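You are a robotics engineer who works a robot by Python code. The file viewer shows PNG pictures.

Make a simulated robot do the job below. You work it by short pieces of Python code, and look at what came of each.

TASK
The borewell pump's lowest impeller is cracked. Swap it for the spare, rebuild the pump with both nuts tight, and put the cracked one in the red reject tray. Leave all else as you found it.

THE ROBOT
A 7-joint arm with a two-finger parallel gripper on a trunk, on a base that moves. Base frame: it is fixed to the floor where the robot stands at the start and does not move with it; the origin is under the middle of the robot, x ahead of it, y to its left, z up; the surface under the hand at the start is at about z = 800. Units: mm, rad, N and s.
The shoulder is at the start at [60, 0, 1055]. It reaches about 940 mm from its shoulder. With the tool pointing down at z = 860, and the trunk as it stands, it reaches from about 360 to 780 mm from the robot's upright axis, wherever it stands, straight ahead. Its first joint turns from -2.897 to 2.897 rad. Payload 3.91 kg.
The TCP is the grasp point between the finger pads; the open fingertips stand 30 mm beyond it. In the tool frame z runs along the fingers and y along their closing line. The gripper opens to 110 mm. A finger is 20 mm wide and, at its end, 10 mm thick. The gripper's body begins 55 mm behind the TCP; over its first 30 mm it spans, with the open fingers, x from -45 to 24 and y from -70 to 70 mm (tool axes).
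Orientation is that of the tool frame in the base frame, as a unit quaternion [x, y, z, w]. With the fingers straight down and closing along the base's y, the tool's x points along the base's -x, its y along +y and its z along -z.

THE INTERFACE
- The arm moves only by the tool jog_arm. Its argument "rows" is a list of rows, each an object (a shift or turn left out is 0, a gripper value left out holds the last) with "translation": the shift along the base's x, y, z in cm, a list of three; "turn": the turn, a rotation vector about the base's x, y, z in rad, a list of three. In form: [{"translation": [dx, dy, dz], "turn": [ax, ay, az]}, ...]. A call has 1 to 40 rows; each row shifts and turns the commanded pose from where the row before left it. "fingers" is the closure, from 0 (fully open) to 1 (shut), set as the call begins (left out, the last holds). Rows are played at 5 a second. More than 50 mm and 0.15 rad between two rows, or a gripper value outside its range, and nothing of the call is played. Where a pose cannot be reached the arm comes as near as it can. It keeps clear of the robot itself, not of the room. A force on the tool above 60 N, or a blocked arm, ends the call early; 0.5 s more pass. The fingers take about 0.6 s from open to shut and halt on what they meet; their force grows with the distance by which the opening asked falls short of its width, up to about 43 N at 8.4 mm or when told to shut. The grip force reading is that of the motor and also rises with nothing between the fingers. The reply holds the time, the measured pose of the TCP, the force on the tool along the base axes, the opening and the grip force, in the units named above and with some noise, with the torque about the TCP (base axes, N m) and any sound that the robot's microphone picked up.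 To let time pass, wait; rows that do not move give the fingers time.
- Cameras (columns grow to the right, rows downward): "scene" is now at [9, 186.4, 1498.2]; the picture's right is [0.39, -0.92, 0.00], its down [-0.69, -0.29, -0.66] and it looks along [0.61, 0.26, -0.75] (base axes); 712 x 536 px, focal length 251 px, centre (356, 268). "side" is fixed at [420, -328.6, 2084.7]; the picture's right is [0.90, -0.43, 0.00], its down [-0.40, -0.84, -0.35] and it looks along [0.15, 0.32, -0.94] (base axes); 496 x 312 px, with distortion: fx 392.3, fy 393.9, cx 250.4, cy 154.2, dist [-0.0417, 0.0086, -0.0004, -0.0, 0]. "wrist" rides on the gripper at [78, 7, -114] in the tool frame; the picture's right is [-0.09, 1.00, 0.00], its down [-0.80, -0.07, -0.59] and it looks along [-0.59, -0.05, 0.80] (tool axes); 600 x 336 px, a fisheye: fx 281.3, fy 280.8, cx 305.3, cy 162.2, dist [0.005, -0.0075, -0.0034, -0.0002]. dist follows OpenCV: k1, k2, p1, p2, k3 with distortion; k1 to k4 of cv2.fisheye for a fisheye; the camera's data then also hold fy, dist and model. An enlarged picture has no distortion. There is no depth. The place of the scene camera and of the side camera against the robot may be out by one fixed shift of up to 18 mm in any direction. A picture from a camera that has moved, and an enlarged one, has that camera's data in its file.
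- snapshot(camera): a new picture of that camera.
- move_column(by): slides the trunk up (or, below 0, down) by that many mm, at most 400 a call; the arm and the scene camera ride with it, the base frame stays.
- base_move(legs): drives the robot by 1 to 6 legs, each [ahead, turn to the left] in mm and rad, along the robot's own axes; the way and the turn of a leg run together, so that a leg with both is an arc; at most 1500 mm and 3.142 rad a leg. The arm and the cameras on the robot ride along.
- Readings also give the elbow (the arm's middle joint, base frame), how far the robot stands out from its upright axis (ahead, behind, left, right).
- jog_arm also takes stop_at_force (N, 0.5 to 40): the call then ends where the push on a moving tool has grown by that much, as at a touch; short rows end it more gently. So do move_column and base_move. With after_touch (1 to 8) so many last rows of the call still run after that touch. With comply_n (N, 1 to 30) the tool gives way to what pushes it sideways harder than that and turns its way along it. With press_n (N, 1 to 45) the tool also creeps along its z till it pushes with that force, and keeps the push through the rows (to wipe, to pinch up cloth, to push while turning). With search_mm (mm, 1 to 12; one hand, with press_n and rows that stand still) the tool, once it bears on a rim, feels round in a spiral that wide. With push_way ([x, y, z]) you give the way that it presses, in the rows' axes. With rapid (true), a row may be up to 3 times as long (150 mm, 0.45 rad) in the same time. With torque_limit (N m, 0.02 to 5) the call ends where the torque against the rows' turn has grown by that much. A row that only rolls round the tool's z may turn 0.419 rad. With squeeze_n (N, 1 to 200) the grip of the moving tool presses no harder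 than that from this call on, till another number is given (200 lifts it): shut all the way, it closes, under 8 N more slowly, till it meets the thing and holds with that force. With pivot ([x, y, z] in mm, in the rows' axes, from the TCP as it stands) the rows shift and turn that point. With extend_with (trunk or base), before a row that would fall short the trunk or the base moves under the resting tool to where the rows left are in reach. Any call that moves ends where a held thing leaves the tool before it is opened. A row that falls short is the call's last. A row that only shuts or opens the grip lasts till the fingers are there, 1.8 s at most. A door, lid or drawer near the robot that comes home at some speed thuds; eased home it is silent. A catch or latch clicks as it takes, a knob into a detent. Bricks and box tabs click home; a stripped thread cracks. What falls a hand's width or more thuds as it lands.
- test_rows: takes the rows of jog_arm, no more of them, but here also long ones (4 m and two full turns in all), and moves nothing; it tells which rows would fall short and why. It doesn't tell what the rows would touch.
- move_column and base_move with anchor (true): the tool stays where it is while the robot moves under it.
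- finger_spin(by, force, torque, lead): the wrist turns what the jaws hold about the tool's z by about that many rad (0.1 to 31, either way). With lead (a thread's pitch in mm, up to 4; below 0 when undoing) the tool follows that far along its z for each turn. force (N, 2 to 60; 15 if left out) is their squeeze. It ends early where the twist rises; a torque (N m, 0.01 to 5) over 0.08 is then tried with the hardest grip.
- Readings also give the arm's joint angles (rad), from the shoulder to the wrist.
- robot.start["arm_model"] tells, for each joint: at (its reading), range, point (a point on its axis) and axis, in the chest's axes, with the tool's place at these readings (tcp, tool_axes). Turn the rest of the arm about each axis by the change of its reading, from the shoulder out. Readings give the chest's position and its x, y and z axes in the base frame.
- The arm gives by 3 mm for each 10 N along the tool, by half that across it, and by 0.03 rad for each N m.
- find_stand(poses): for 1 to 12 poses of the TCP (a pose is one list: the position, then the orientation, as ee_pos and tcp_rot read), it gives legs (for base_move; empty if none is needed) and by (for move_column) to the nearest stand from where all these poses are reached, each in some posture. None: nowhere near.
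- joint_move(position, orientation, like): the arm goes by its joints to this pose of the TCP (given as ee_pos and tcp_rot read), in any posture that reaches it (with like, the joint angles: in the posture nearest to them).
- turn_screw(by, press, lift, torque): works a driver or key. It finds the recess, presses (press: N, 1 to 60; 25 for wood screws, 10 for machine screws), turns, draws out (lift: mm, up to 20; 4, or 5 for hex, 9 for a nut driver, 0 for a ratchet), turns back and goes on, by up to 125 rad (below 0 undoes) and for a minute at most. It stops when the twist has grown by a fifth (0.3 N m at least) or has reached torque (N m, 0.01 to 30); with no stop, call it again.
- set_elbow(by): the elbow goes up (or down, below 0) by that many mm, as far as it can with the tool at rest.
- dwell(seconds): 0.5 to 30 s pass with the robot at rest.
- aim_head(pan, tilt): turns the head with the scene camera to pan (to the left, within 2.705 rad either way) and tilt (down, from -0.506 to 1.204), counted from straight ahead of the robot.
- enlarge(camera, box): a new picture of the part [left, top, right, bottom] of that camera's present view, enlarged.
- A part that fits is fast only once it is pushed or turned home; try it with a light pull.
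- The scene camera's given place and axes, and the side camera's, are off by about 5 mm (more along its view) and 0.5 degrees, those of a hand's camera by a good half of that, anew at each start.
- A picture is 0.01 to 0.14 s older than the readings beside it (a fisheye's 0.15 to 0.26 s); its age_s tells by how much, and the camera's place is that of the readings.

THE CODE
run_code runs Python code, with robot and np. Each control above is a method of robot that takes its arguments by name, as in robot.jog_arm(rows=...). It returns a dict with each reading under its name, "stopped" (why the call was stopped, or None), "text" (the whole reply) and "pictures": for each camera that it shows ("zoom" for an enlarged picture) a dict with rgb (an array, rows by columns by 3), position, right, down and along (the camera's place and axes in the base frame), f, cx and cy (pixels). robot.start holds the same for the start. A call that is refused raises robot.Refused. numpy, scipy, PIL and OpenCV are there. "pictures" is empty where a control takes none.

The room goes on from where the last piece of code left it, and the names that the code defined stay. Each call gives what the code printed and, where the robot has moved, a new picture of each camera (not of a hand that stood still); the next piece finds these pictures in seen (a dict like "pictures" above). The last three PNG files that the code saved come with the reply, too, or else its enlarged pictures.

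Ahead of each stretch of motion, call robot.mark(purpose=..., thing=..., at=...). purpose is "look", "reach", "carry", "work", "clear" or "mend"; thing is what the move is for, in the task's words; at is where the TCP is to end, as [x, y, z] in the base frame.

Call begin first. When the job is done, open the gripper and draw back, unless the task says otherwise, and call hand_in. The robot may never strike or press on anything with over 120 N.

Request:
begin()

```text
The code runs in /workdir/runs/start0.
t: 0.0
ee_pos: [338.1, 239.3, 949.6]
tcp_rot: [0.0, 1.0, 0.0, 0.0]
ft_force: [0.3, 0.2, 0.6]
ft_torque: [-0.02, 0.0, 0.02]
gripper_width: 110.0
finger_force: 0.1
joint angles: [-0.429, 0.257, 0.312, 2.262, -0.131, 0.641, 0.838]
elbow: [172.9, 65.9, 1413.5]
trunk travel left (down, up): [-500.0, 110.0]
robot x, y, heading: [-5.2, 2.6, 0.004]
stands out: [397.0, 250.0, 310.0, 258.0]
chest position: [0.8, -0.6, 1054.8]
chest axes: [[1.0, 0.0, 0.0], [0.0, 1.0, -0.0002], [0.0, 0.0002, 1.0]]
head pan, tilt: [0.4, 0.843]
at 0 s; pictures: scene, wrist, side
```

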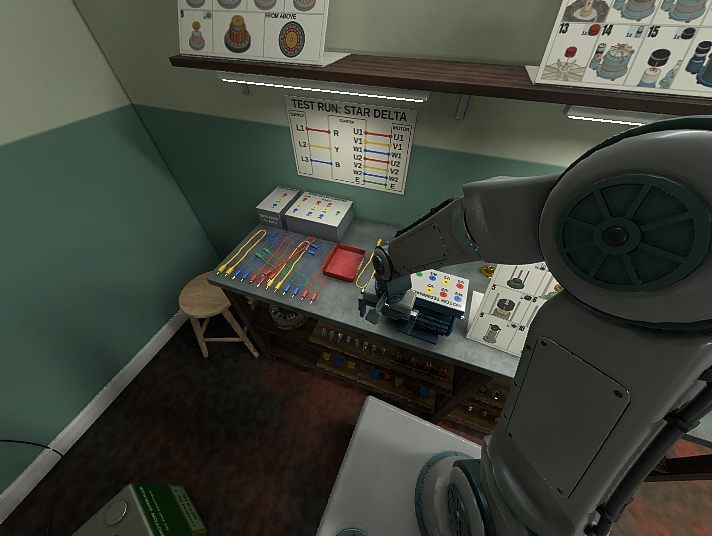

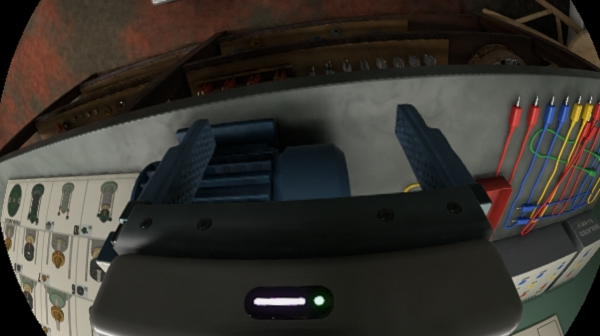

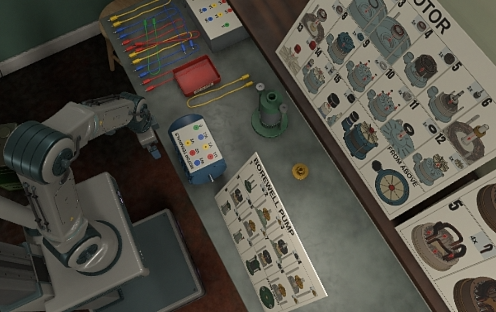

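```python
import numpy as np, cv2
from PIL import Image
print(robot.start.keys())
print(robot.start['arm_model'])
for k,v in robot.start['pictures'].items():
    print(k,{a:b for a,b in v.items() if a!='rgb'})
def save(p,name,scale=1):
    im=Image.fromarray(np.asarray(p['rgb']).astype(np.uint8))
    if scale!=1: im=im.resize((int(im.width*scale),int(im.height*scale)),Image.LANCZOS)
    im.save(name)
r=robot.enlarge(camera='side',box=[210,145,335,312]); save(r['pictures']['zoom'],'a.png'); print(r['text'])
print({a:b for a,b in r['pictures']['zoom'].items() if a!='rgb'}, r['pictures']['zoom']['rgb'].shape)
r=robot.enlarge(camera='side',box=[235,75,325,190]); save(r['pictures']['zoom'],'b.png')
r=robot.enlarge(camera='scene',box=[455,250,575,365]); save(r['pictures']['zoom'],'c.png')
```

```text
dict_keys(['stopped', 'text', 't', 'ee_pos', 'tcp_rot', 'ft_force', 'ft_torque', 'gripper_width', 'finger_force', 'joint angles', 'elbow', 'trunk travel left (down, up)', 'robot x, y, heading', 'stands out', 'chest position', 'chest axes', 'head pan, tilt', 'pictures', 'arm_model'])
{'at': [-0.4297, 0.25639, 0.31311, 2.26107, -0.1309, 0.64019, 0.83811], 'range': [[-2.86234, 2.86234], [-1.46608, 2.05949], [-2.56563, 2.56563], [0.03491, 2.56563], [-2.86234, 2.86234], [-2.00713, 2.00713], [-3.00197, 3.00197]], 'point': [[60.0, -0.1, -159.9], [60.0, -0.2, 0.1], [86.3, 11.9, 110.3], [174.4, 65.0, 358.5], [242.9, 133.8, 291.1], [337.9, 239.5, 100.2], [337.9, 239.6, 30.2]], 'axis': [[0.0, 0.0002, -1.0], [-0.4166, 0.9091, 0.0001], [0.2306, 0.1055, 0.9673], [-0.6671, 0.7408, 0.0782], [0.3993, 0.4443, -0.802], [-0.7435, 0.6688, 0.0003], [-0.0001, 0.0003, -1.0]], 'slides': [False, False, False, False, False, False, False], 'tcp': [337.9, 239.6, -104.8], 'tool_axes': [[-1.0, -0.0001, 0.0001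], [-0.0001, 1.0, 0.0003], [-0.0001, 0.0003, -1.0]]}
scene {'position': array([   9. ,  186.4, 1498.2]), 'right': array([ 3.897e-01, -9.209e-01,  1.000e-04]), 'down': array([-0.688 , -0.2912, -0.6647]), 'along': array([ 0.6122,  0.2589, -0.7471]), 'f': 250.7, 'cx': 356.0, 'cy': 268.0, 'age_s': 0.104}
wrist {'position': array([ 259.8,  247.9, 1063.2]), 'right': array([8.770e-02, 9.961e-01, 3.000e-04]), 'down': array([ 0.8023, -0.0709,  0.5926]), 'along': array([ 0.5904, -0.0518, -0.8054]), 'f': 281.3, 'cx': 305.3, 'cy': 162.2, 'fy': 280.8, 'dist': array([ 0.005 , -0.0075, -0.0034, -0.0002]), 'model': 'fisheye', 'age_s': 0.226}
side {'position': array([ 420. , -328.6, 2084.7]), 'right': array([ 0.9021, -0.4315,  0.    ]), 'down': array([-0.4041, -0.8448, -0.3509]), 'along': array([ 0.1514,  0.3165, -0.9364]), 'f': 392.3, 'cx': 250.4, 'cy': 154.2, 'fy': 393.9, 'dist': array([-0.0417,  0.0086, -0.0004, -0.    ,  0.    ]), 'model': 'radial', 'age_s': 0.113}
1.86 times; it has an f, cx and cy of its own
{'position': array([ 420. , -328.6, 2084.7]), 'right': array([ 0.9021, -0.4315,  0.    ]), 'down': array([-0.4041, -0.8448, -0.3509]), 'along': array([ 0.1514,  0.3165, -0.9364]), 'f': 728.6, 'cx': 206.4, 'cy': 17.0, 'age_s': 0.113} (312, 496, 3)
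at 0 s; pictures: a.png, b.png, c.png
```

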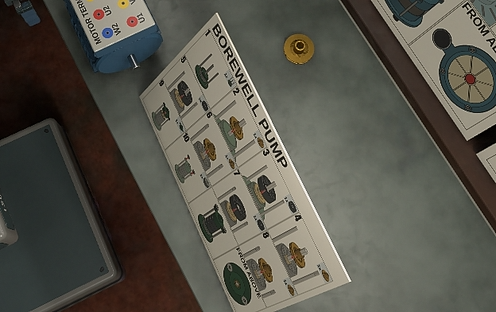

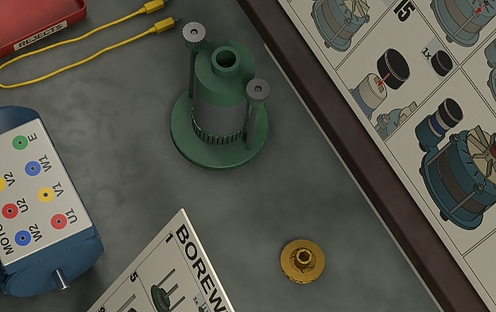

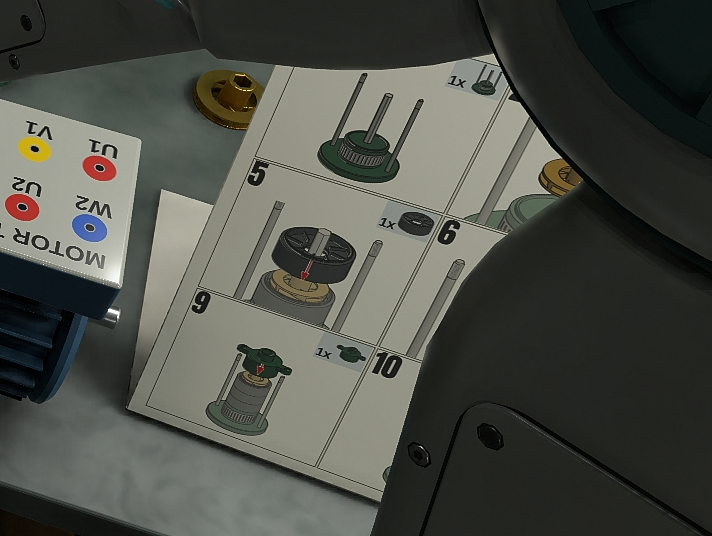

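```python
def zoom(cam,box,name,scale=1,rot=0):
    r=robot.enlarge(camera=cam,box=[int(round(b)) for b in box]); p=r['pictures']['zoom']
    im=Image.fromarray(np.asarray(p['rgb']).astype(np.uint8))
    if scale!=1: im=im.resize((int(im.width*scale),int(im.height*scale)),Image.LANCZOS)
    if rot: im=im.rotate(rot,expand=True,resample=Image.BICUBIC)
    im.save(name); print(name,r['text'],p['f'],p['cx'],p['cy'])
    return p
p1=zoom('side',[215,170,298,222],'a.png',2,rot=65)
p2=zoom('side',[225,210,308,262],'b.png',2,rot=65)
p3=zoom('side',[245,255,328,312],'c.png',2,rot=65)
```

```text
a.png 5.96 times; it has an f, cx and cy of its own 2339.2 211.3 -93.0
b.png 5.95 times; it has an f, cx and cy of its own 2334.6 151.7 -330.5
c.png 5.39 times; it has an f, cx and cy of its own 2113.8 51.7 -542.4
at 0 s; pictures: a.png, b.png, c.png
```

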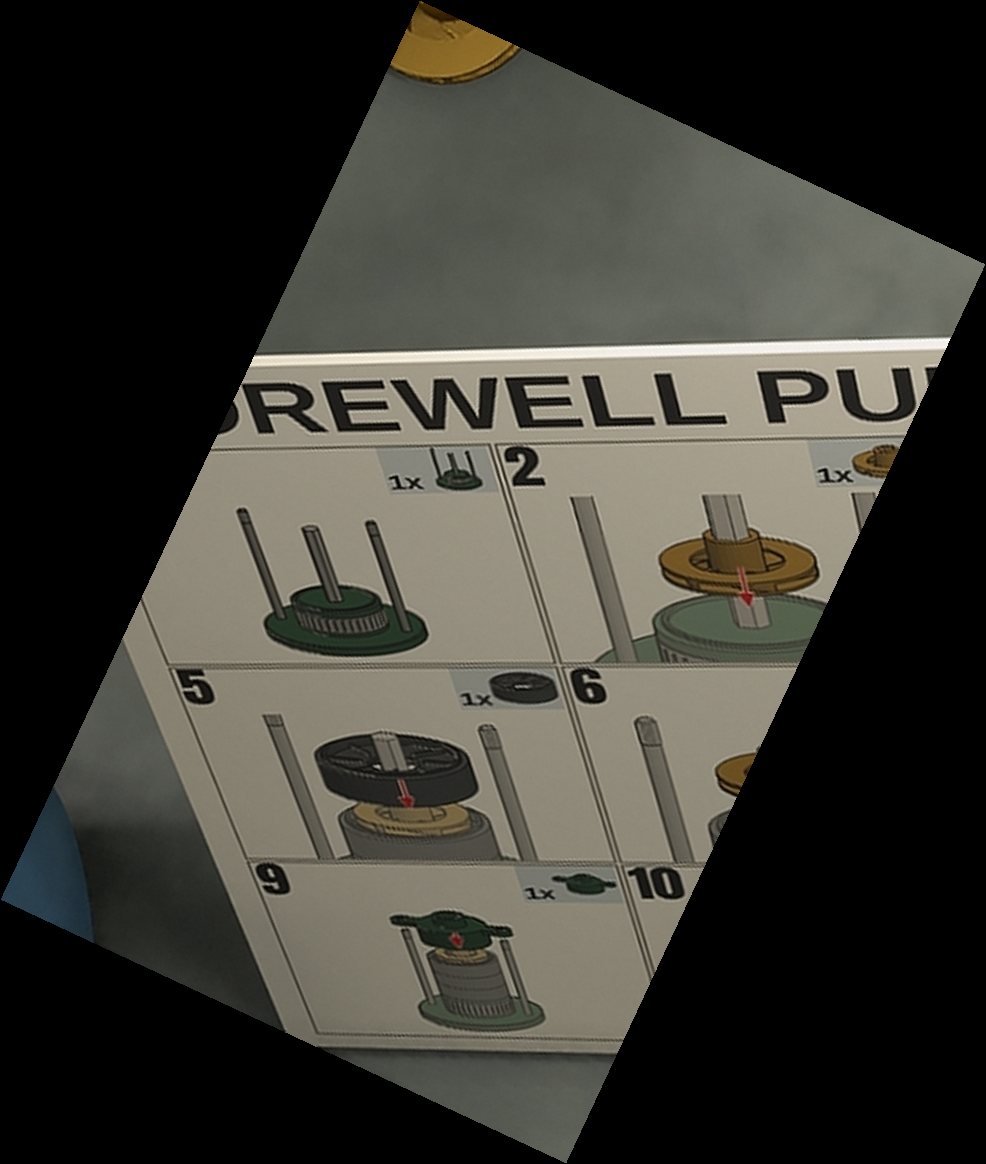

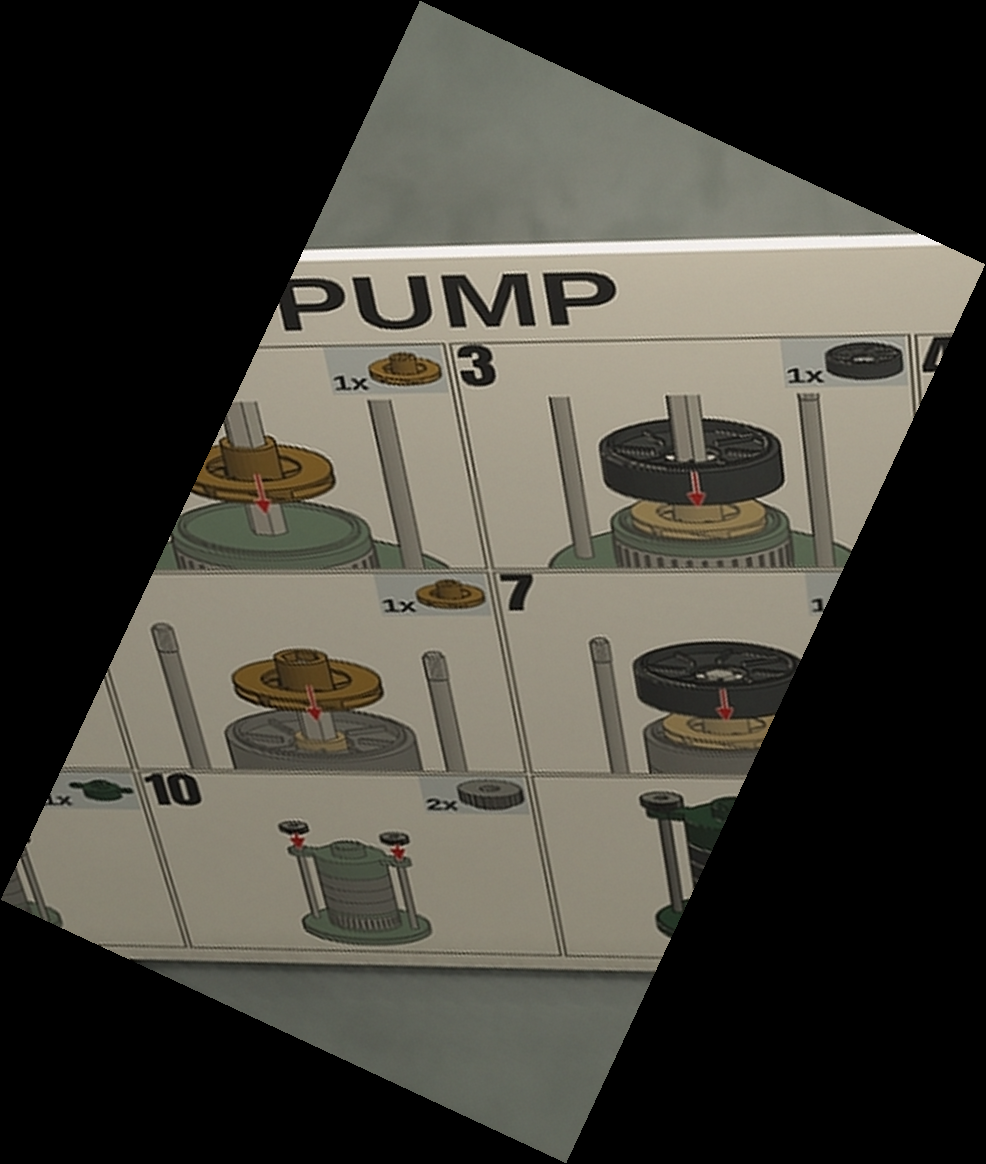

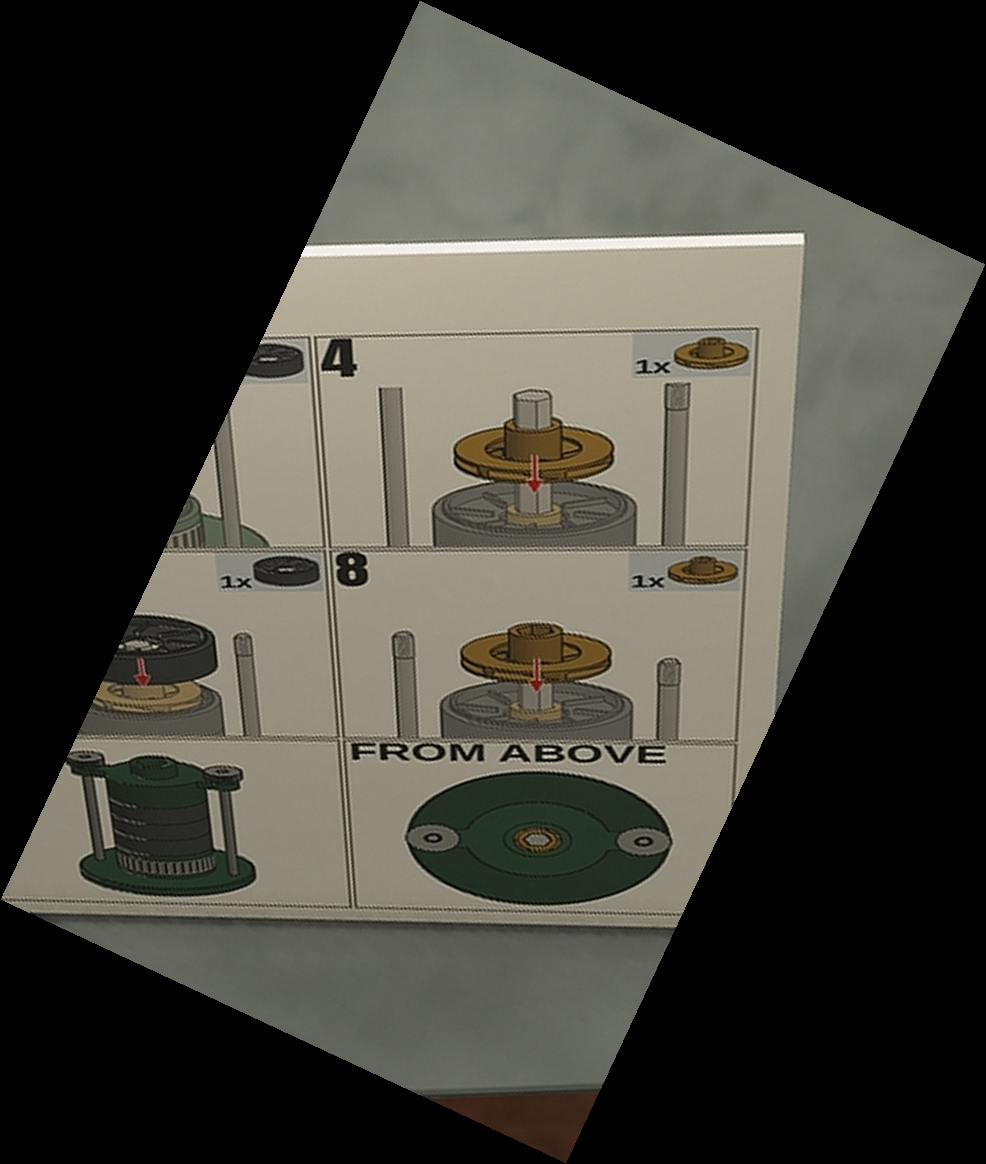

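```python
zp=zoom('side',[230,82,312,138],'a.png',2)
zs=zoom('side',[260,146,342,198],'b.png',2)
zt=zoom('side',[150,45,260,115],'c.png',2)
```

```text
a.png 5.57 times; it has an f, cx and cy of its own 2185.8 133.0 401.5
b.png 6.00 times; it has an f, cx and cy of its own 2353.1 -56.5 49.1
c.png 4.43 times; it has an f, cx and cy of its own 1737.8 450.3 484.4
at 0 s; pictures: a.png, b.png, c.png
```

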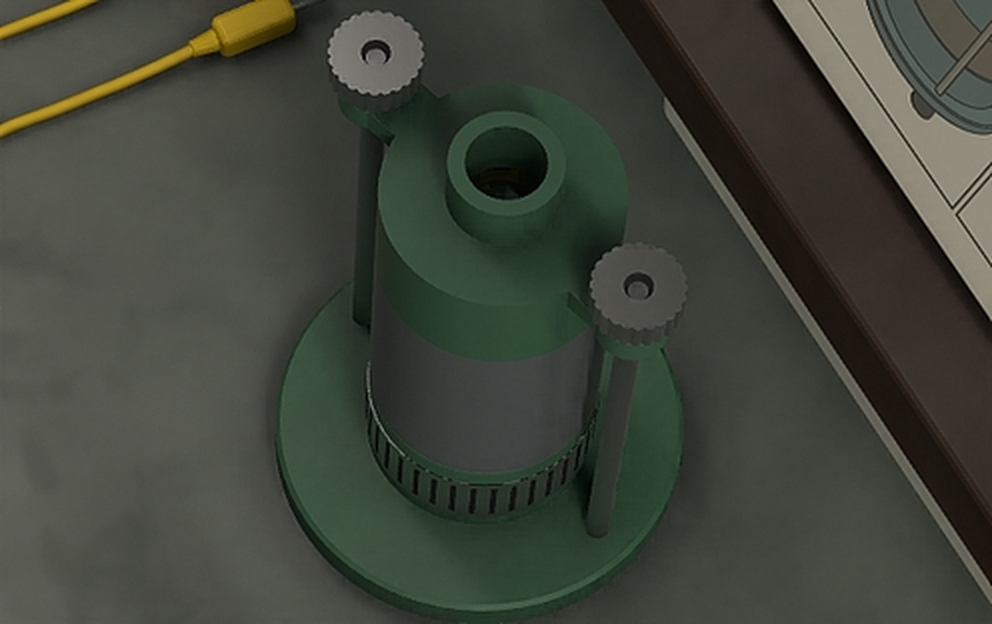

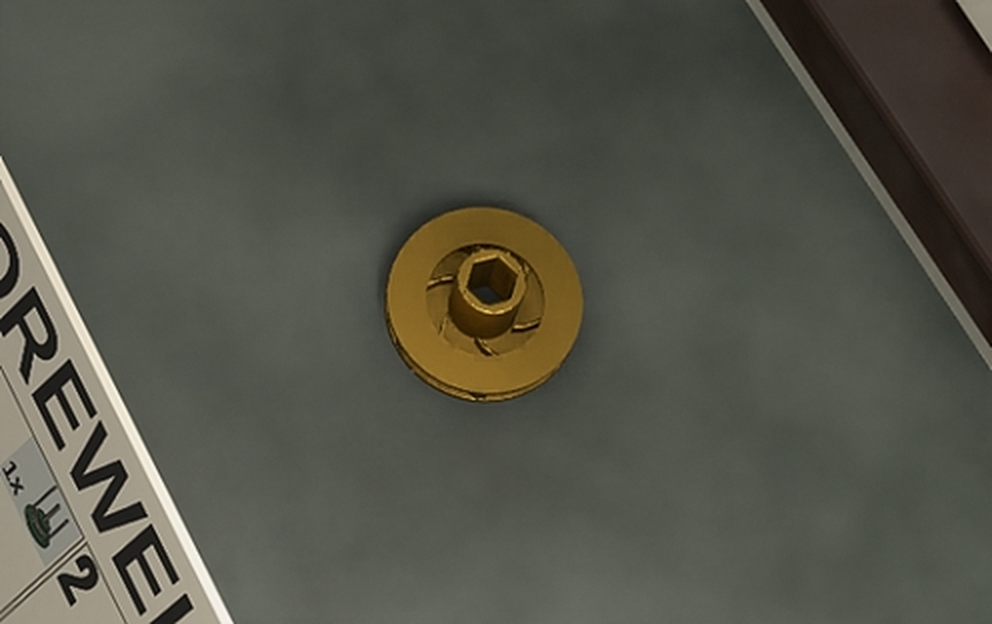

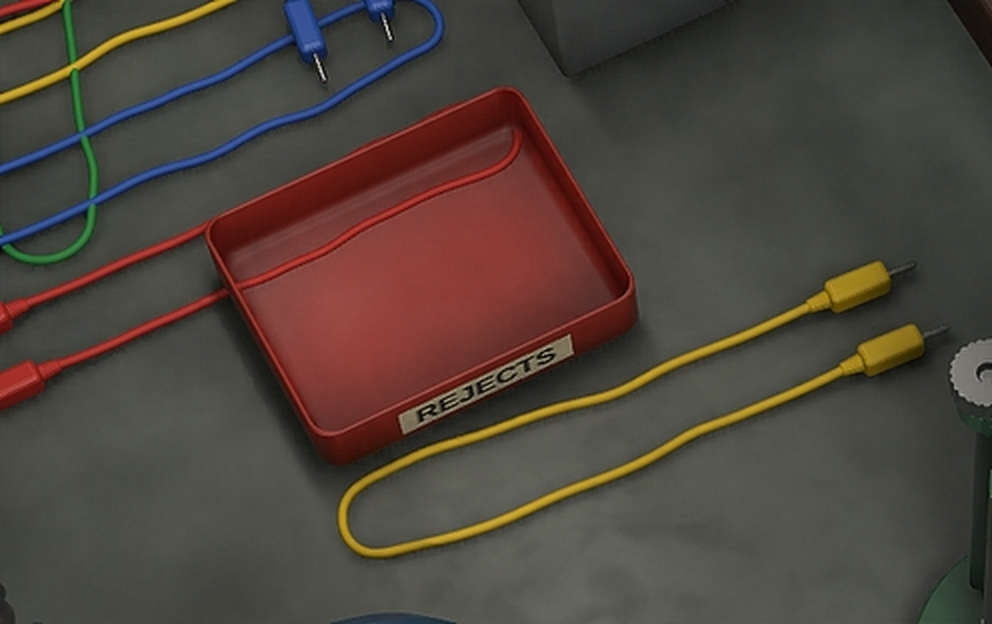

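```python
from scipy.spatial.transform import Rotation as R
def ray(p,u,v):
    f=p['f']; fy=p.get('fy',f)
    x=(u-p['cx'])/f; y=(v-p['cy'])/fy
    m=p.get('model')
    if m=='fisheye':
        K=np.array([[f,0,p['cx']],[0,fy,p['cy']],[0,0,1.]])
        x,y=cv2.fisheye.undistortPoints(np.array([[[u,v]]],float),K,np.array(p['dist'],float)).ravel()
    elif m=='radial':
        K=np.array([[f,0,p['cx']],[0,fy,p['cy']],[0,0,1.]])
        x,y=cv2.undistortPoints(np.array([[[u,v]]],float),K,np.array(p['dist'],float)).ravel()
    d=np.array(p['along'])+x*np.array(p['right'])+y*np.array(p['down'])
    return np.array(p['position'],float),d/np.linalg.norm(d)
def onz(p,u,v,z):
    o,d=ray(p,u,v); return o+d*(z-o[2])/d[2]
def proj(p,X):
    X=np.atleast_2d(np.array(X,float))-np.array(p['position'])
    c=np.stack([X@p['right'],X@p['down'],X@p['along']],1)
    f=p['f']; fy=p.get('fy',f); m=p.get('model')
    K=np.array([[f,0,p['cx']],[0,fy,p['cy']],[0,0,1.]])
    if m=='fisheye':
        return cv2.fisheye.projectPoints(c[None],np.zeros(3),np.zeros(3),K,np.array(p['dist'],float))[0][0]
    if m=='radial':
        return cv2.projectPoints(c,np.zeros(3),np.zeros(3),K,np.array(p['dist'],float))[0][:,0]
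    return np.stack([p['cx']+f*c[:,0]/c[:,2],p['cy']+fy*c[:,1]/c[:,2]],1)
np.set_printoptions(precision=1,suppress=True)
print('base plate', onz(zp,480/2,420/2,810), 'L',onz(zp,277/2,420/2,810),'R',onz(zp,684/2,420/2,810))
for z in (900,920,940,960):
    print(z,'nutA',onz(zp,376/2,52/2,z),'nutB',onz(zp,639/2,285/2,z),'spout',onz(zp,506/2,162/2,z))
print('rod feet',onz(zp,361/2,322/2,810),onz(zp,597/2,530/2,810))
print('spare',onz(zs,485/2,300/2,808),onz(zs,387/2,300/2,808),onz(zs,583/2,300/2,808))
for uv in [(210,225),(510,88),(637,280),(325,440)]: print('tray',onz(zt,uv[0]/2,uv[1]/2,825))
S=robot.start['pictures']['side']
for n,uv,z in [('card TL',(255,152),950),('card TR',(327,295),950),('card BL',(215,195),800),('card BR',(268,311),800),('motor',(173,132),900),('motor',(203,118),900),('motor',(222,160),900),('motor',(190,176),900),('table edge',(160,150),800),('table edge',(240,300),800),('back',(260,40),800),('back',(430,300),800)]:
    print(n,onz(S,*uv,z))
zoom('scene',[330,180,560,360],'a.png',1.5)
zoom('scene',[160,0,712,200],'b.png',1.5)
save(S,'c.png',2.5)
```

```text
base plate [745.1 191.3 810. ] L [686.1 219.5 810. ] R [804.3 163.  810. ]
900 nutA [749.3 280.9 900. ] nutB [785.7 174.2 900. ] spout [768.3 229.2 900. ]
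920 nutA [743.7 270.6 920. ] nutB [779.6 165.7 920. ] spout [762.4 219.8 920. ]
940 nutA [738.2 260.4 940. ] nutB [773.4 157.2 940. ] spout [756.5 210.4 940. ]
960 nutA [732.6 250.1 960. ] nutB [767.2 148.8 960. ] spout [750.7 201.  960. ]
rod feet [725.9 239.4 810. ] [761.4 140.6 810. ]
spare [753.7 -26.1 808. ] [728.5 -14.  808. ] [778.9 -38.1 808. ]
tray [505.8 524.1 825. ]
tray [646.6 532.2 825. ]
tray [657.  422.2 825. ]
tray [510.6 408.2 825. ]
card TL [619.4  55.3 950. ]
card TR [ 615.7 -406.   950. ]
card BL [457.   25.2 800. ]
card BR [ 456.  -378.3  800. ]
motor [414.7 252.3 900. ]
motor [524.1 256.3 900. ]
motor [520.8  93.3 900. ]
motor [407.5  88.1 900. ]
table edge [347.5 257.  800. ]
table edge [ 392.1 -312.5  800. ]
back [868.2 520.7 800. ]
back [ 923.4 -570.5  800. ]
a.png 2.98 times; it has an f, cx and cy of its own 746.6 91.0 262.0
b.png 1.29 times; it has an f, cx and cy of its own 323.4 252.8 345.7
at 0 s; pictures: a.png, b.png, c.png
```

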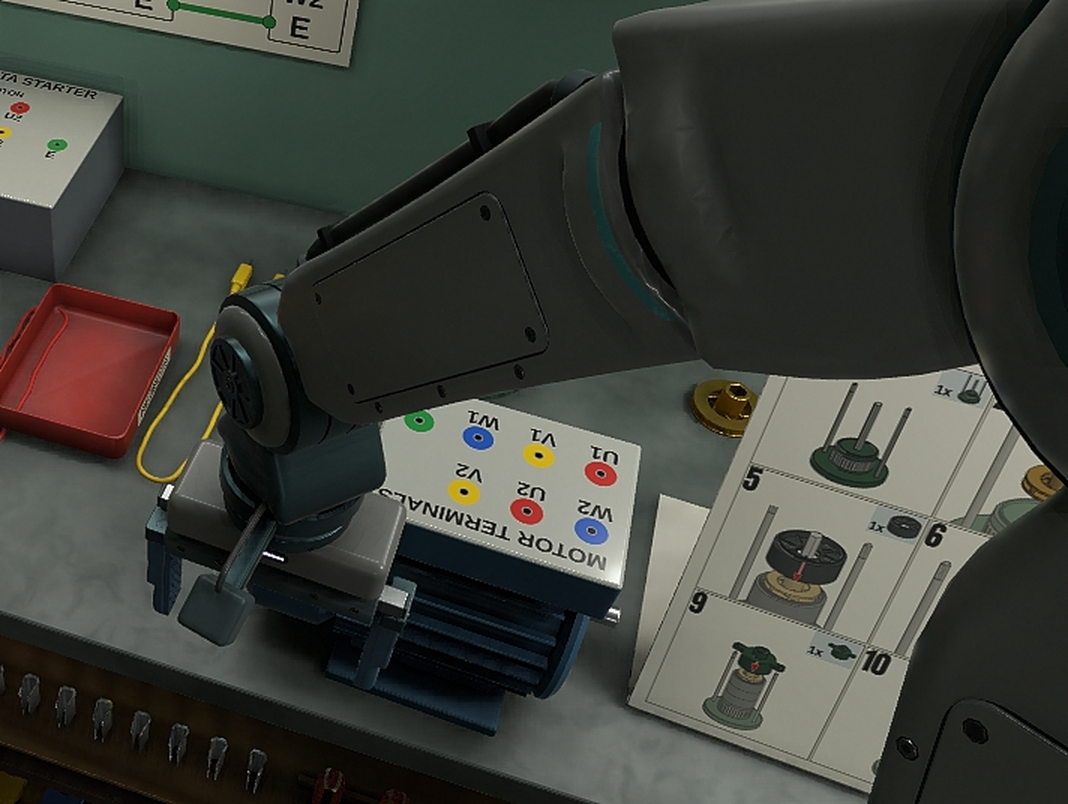

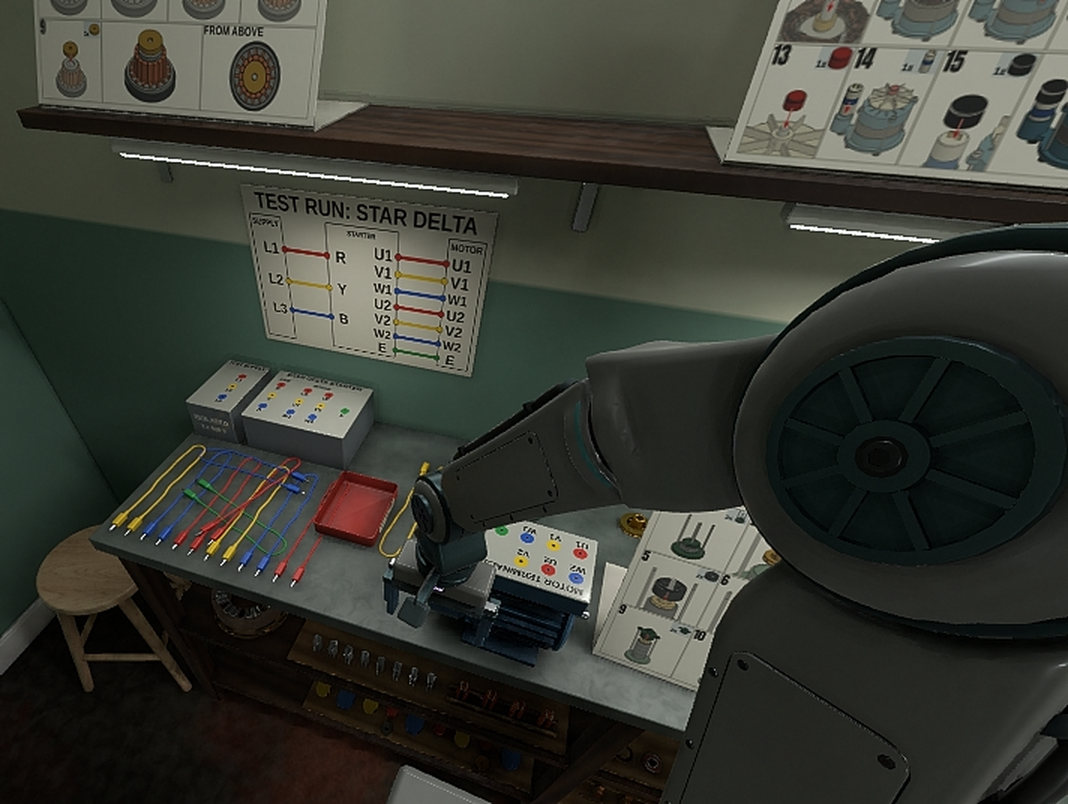

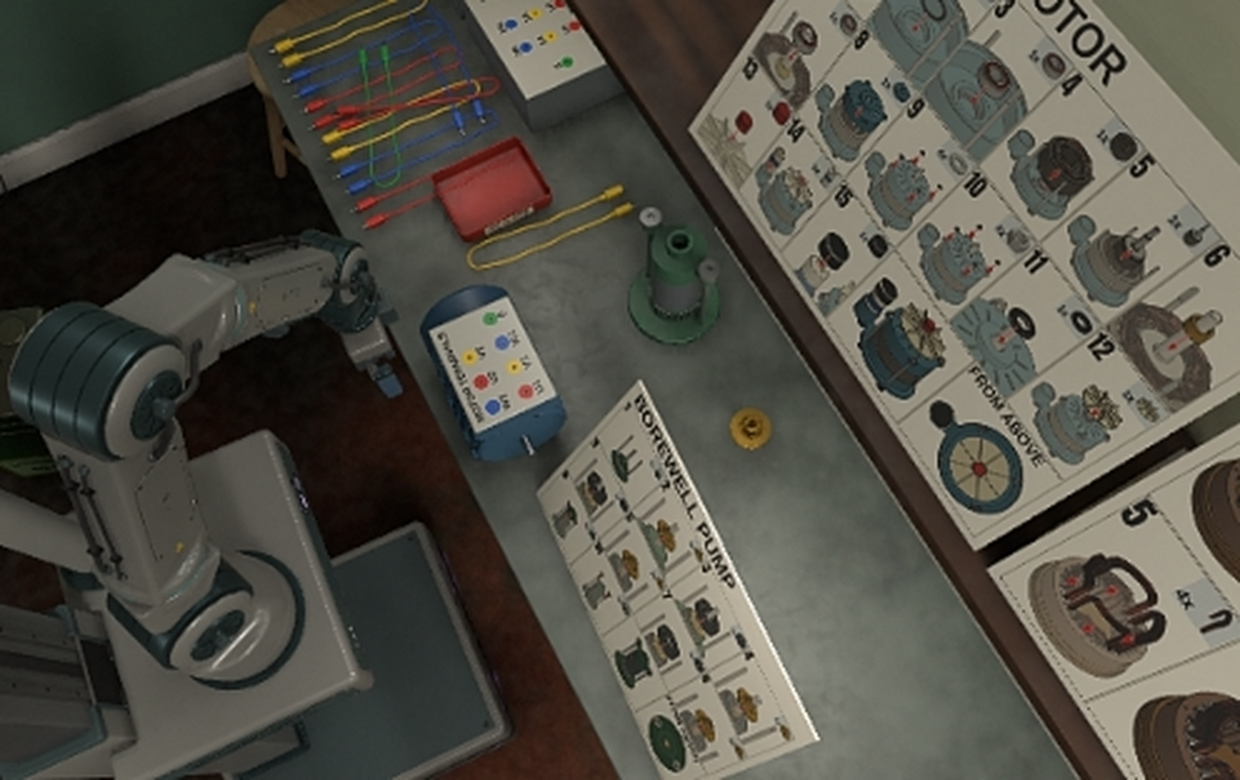

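```python
C=robot.start['pictures']['scene']
def tri(*rays):
    A=np.zeros((3,3));b=np.zeros(3)
    for o,d in rays:
        M=np.eye(3)-np.outer(d,d);A+=M;b+=M@o
    X=np.linalg.solve(A,b)
    return X,[round(float(np.linalg.norm(np.cross(X-o,d))),1) for o,d in rays]
za=zoom('side',[150,110,260,210],'a.png',2.5)
zb=zoom('scene',[400,250,520,350],'b.png',1.5)
zc=zoom('side',[80,160,260,312],'c.png',2.5)
```

```text
a.png 3.12 times; it has an f, cx and cy of its own 1223.4 390.0 137.6
b.png 5.36 times; it has an f, cx and cy of its own 1343.8 -201.4 96.5
c.png 2.03 times; it has an f, cx and cy of its own 795.3 413.2 -11.9
at 0 s; pictures: a.png, b.png, c.png
```

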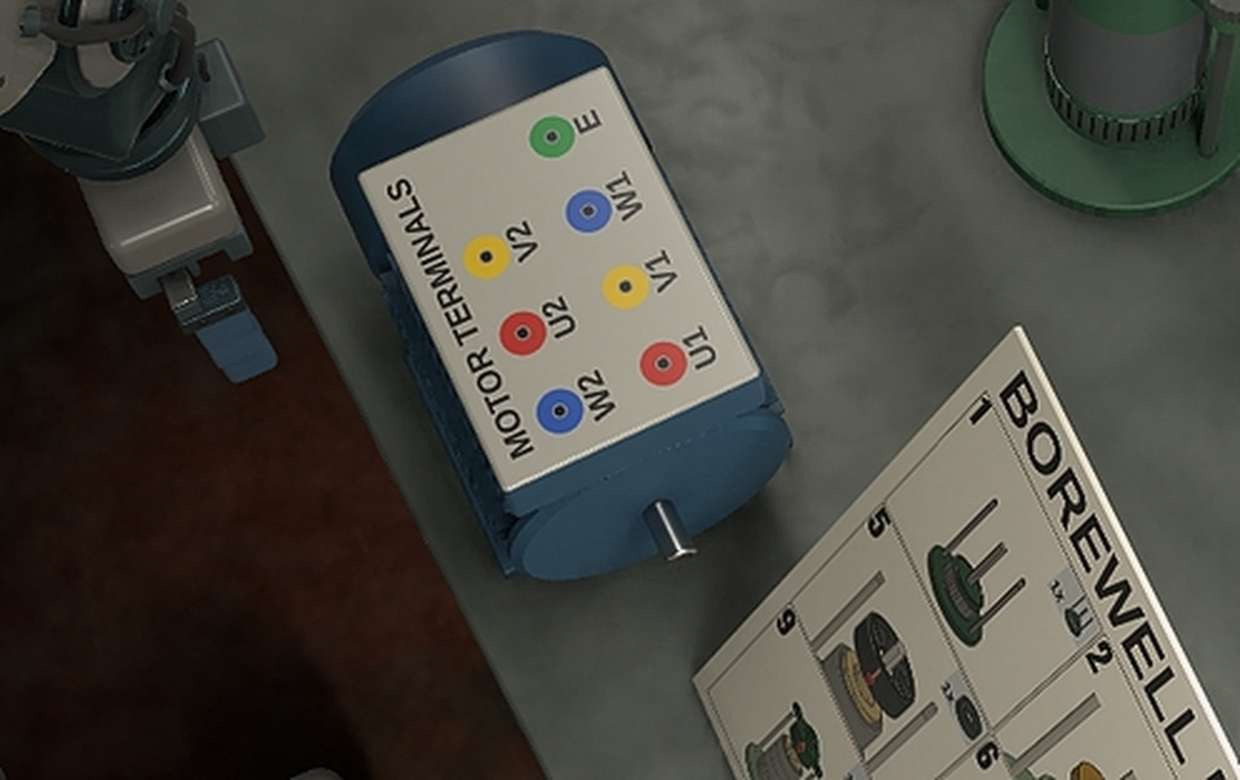

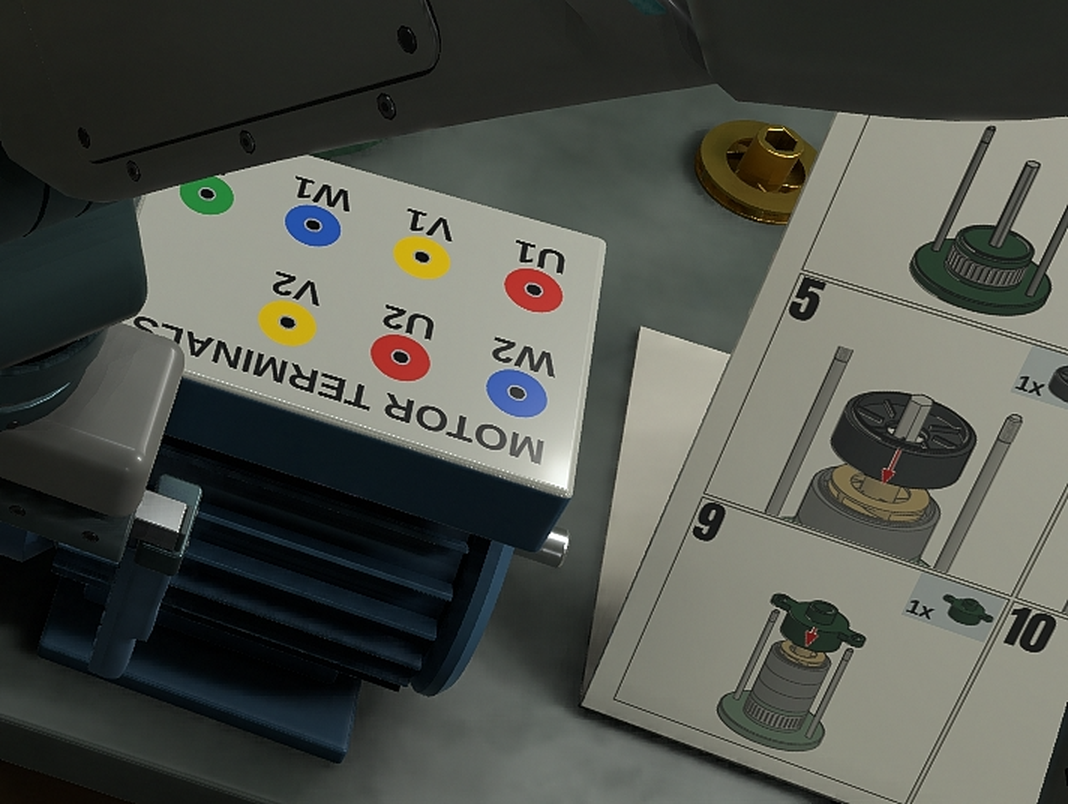

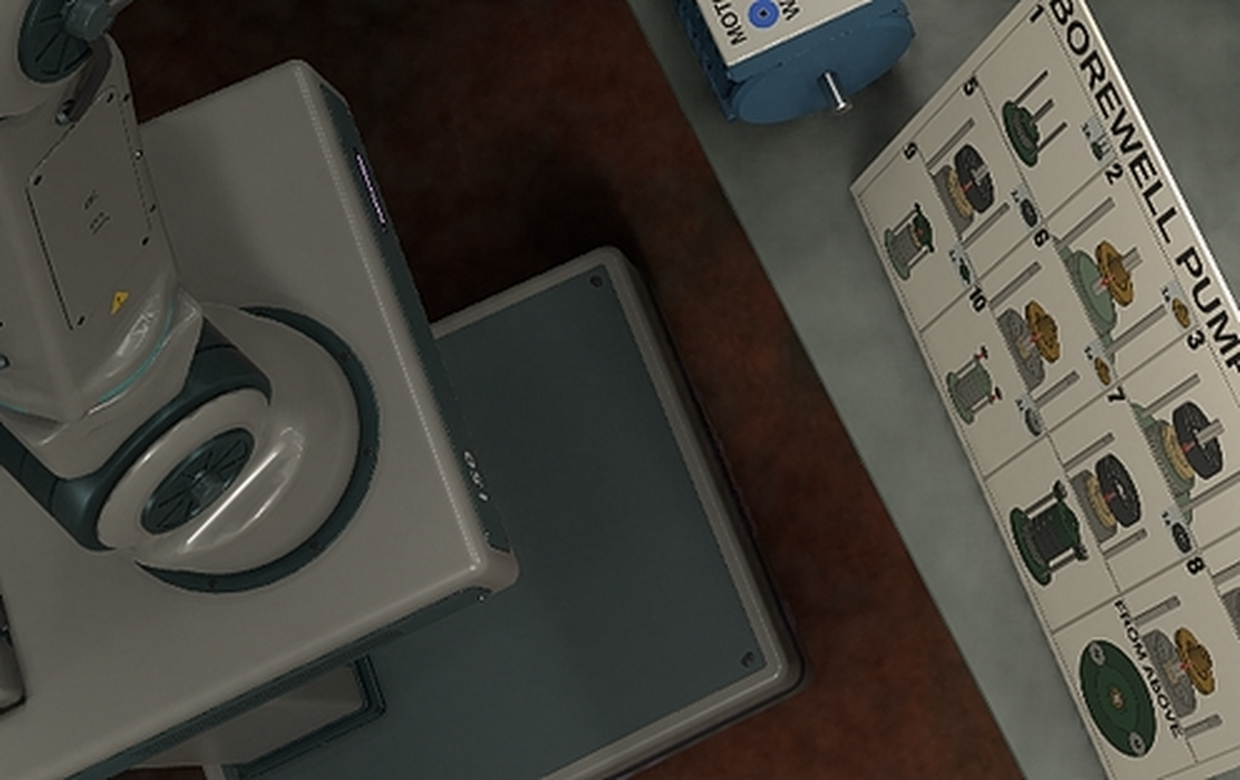

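```python
pairs={'W2':((560,411),(517,392)),'U1':((663,363),(533,289)),'E':((552,136),(207,193)),'V2':((486,257),(287,322)),'cardBL':((693,681),(581,703)),'line5':((886,505),(800,270)),'line9':((778,604),(703,494))}
for k,(a,b) in pairs.items():
    print(k,tri(ray(za,a[0]/2.5,a[1]/2.5),ray(zb,b[0]/1.5,b[1]/1.5)))
print('spare top',tri(ray(zs,492/2,279/2),ray(zb,781/1.5,138/1.5)))
for z in (980,1000,1020,1040): print('card TL',onz(za,1018/2.5,326/2.5,z))
print('table edge',onz(zc,628/2.5,0,800),onz(zc,1026/2.5,778/2.5,800))
for z in (150,250,350): print('base',onz(zc,622/2.5,245/2.5,z),onz(zc,805/2.5,680/2.5,z))
print('chest',onz(zc,305/2.5,60/2.5,890),onz(zc,500/2.5,585/2.5,890))
# shelf front edge: plane from each camera
def plane(p,a,b):
    o,d1=ray(p,*a);_,d2=ray(p,*b);n=np.cross(d1,d2);n/=np.linalg.norm(n);return n,n@o
n1,c1=plane(S,(570/2.5,0),(1117/2.5,780/2.5))
n2,c2=plane(C,(170,59),(712,110))
for y in (-300,0,200,400):
    print(np.linalg.solve(np.array([n1,n2,[0,1,0]]),[c1,c2,y]))
zoom('scene',[160,30,440,130],'a.png',1.5)
zoom('scene',[430,30,712,150],'b.png',1.5)
```

```text
W2 (array([443.6,  90.9, 973.5]), [0.2, 0.2])
U1 (array([487.2,  91.8, 973.7]), [0.1, 0.1])
E (array([486. , 199.5, 973.7]), [0.2, 0.2])
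V2 (array([442.5, 162.9, 973.4]), [0.2, 0.2])
cardBL (array([451.4,  17.8, 802.4]), [0.4, 0.4])
line5 (array([542.6,   6.9, 960.3]), [0.4, 0.4])
line9 (array([493.3,   9. , 889.9]), [0.7, 0.7])
spare top (array([753.8, -25.7, 825.1]), [0.3, 0.3])
card TL [616.8  44.3 980. ]
card TL [ 613.3   37.6 1000. ]
card TL [ 609.7   30.8 1020. ]
card TL [ 606.1   24.1 1040. ]
table edge [367.6 205.9 800. ] [ 401.  -358.6  800. ]
base [241.4 239.  150. ] [ 244.5 -211.2  150. ]
base [250.6 209.7 250. ] [ 253.6 -217.3  250. ]
base [259.9 180.3 350. ] [ 262.7 -223.4  350. ]
chest [172.7 218.9 890. ] [ 173.7 -133.1  890. ]
[ 704.8 -300.  1356.1]
[ 678.4    0.  1359.9]
[ 660.8  200.  1362.5]
[ 643.2  400.  1365.1]
a.png 2.54 times; it has an f, cx and cy of its own 637.5 498.4 681.5
b.png 2.52 times; it has an f, cx and cy of its own 633.0 -186.8 676.7
at 0 s; pictures: a.png, b.png
```

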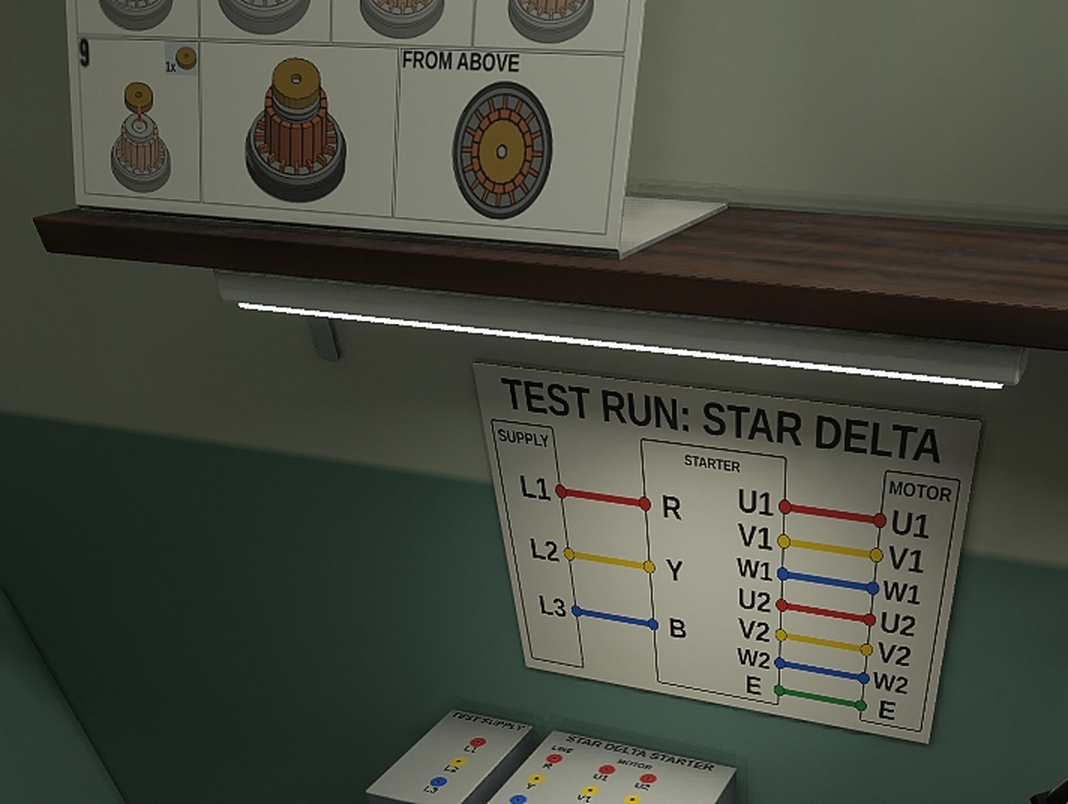

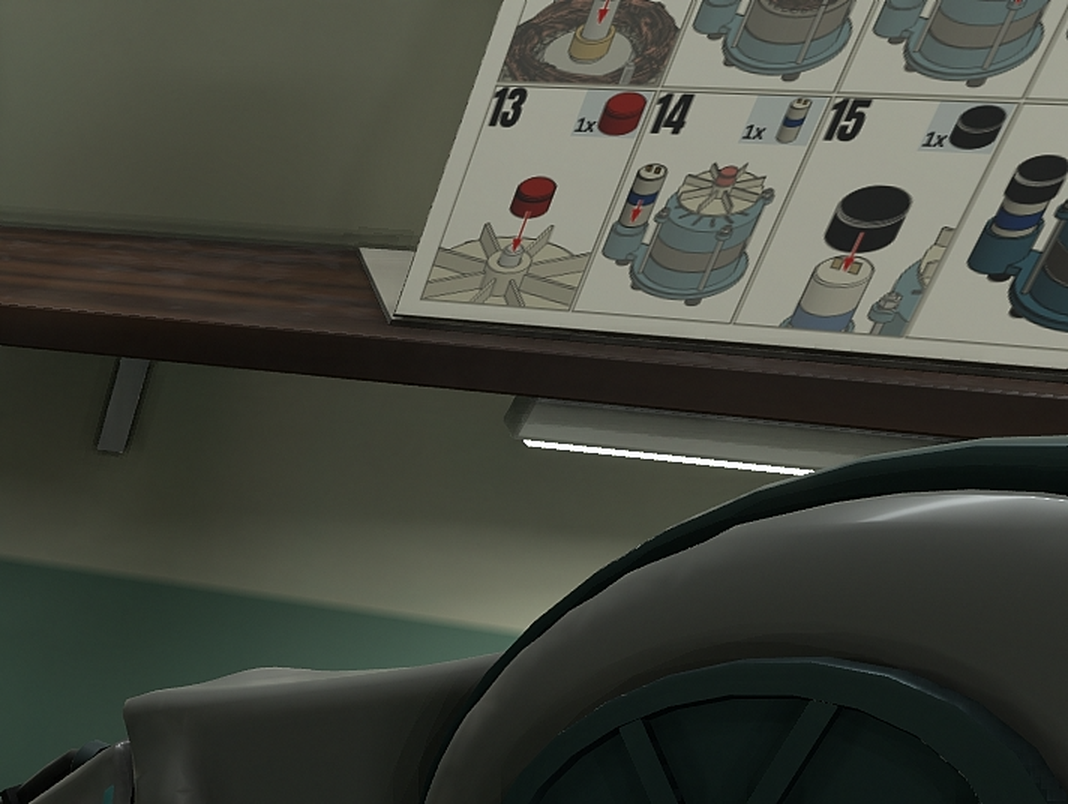

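```python
def ortho(p,x0,x1,y0,y1,z,s):
    # image: up = +x, left = +y
    xs=np.arange(x1,x0,-1/s); ys=np.arange(y1,y0,-1/s)
    X,Y=np.meshgrid(xs,ys,indexing='ij')
    uv=proj(p,np.stack([X.ravel(),Y.ravel(),np.full(X.size,z)],1)).astype(np.float32)
    return cv2.remap(np.asarray(p['rgb']).astype(np.uint8),uv[:,0].reshape(X.shape),uv[:,1].reshape(X.shape),cv2.INTER_CUBIC)
def grid(im,x0,x1,y0,y1,s,step=50):
    im=im.copy()
    for x in range(int(np.ceil(x0/step))*step,int(x1)+1,step):
        r=int((x1-x)*s); cv2.line(im,(0,r),(im.shape[1],r),(90,200,255),1); cv2.putText(im,str(x),(2,r-2),0,0.45,(255,255,0),1)
    for y in range(int(np.ceil(y0/step))*step,int(y1)+1,step):
        c=int((y1-y)*s); cv2.line(im,(c,0),(c,im.shape[0]),(90,200,255),1); cv2.putText(im,str(y),(c+2,12),0,0.45,(255,255,0),1)
    return im
zz=robot.enlarge(camera='side',box=[140,20,400,260])['pictures']['zoom']
im=ortho(zz,350,950,-300,620,800,1.4)
im=np.clip(im*1.4,0,255).astype(np.uint8)
Image.fromarray(grid(im,350,950,-300,620,1.4)).save('a.png')
pz=zoom('side',[245,85,295,142],'b.png',3)
# lamps: rays cut at several x
for n,uv in [('Llamp r end',(424,101)),('Llamp l end',(221,80)),('Rlamp l end',(569,117)),('bracket',(460,119))]:
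    o,d=ray(C,*uv); print(n,[o+d*(x-o[0])/d[0] for x in (690,760,880)])
print('card foot',onz(zb,640/1.5,328/1.5,802))
```

```text
b.png 5.48 times; it has an f, cx and cy of its own 2150.8 140.3 378.3
Llamp r end [array([ 690.,  304., 1322.]), array([ 760. ,  316.1, 1303.9]), array([ 880. ,  336.8, 1272.9])]
Llamp l end [array([ 690. ,  908.1, 1313.8]), array([ 760. ,  982.3, 1294.8]), array([ 880. , 1109.5, 1262.3])]
Rlamp l end [array([ 690. ,   11.8, 1324.3]), array([ 760. ,   -6.2, 1306.4]), array([ 880. ,  -36.9, 1275.8])]
bracket [array([ 690. ,  215.2, 1295.5]), array([ 760. ,  218.1, 1274.7]), array([ 880. ,  223.2, 1239. ])]
card foot [639.9  15.7 802. ]
at 0 s; pictures: a.png, b.png
```

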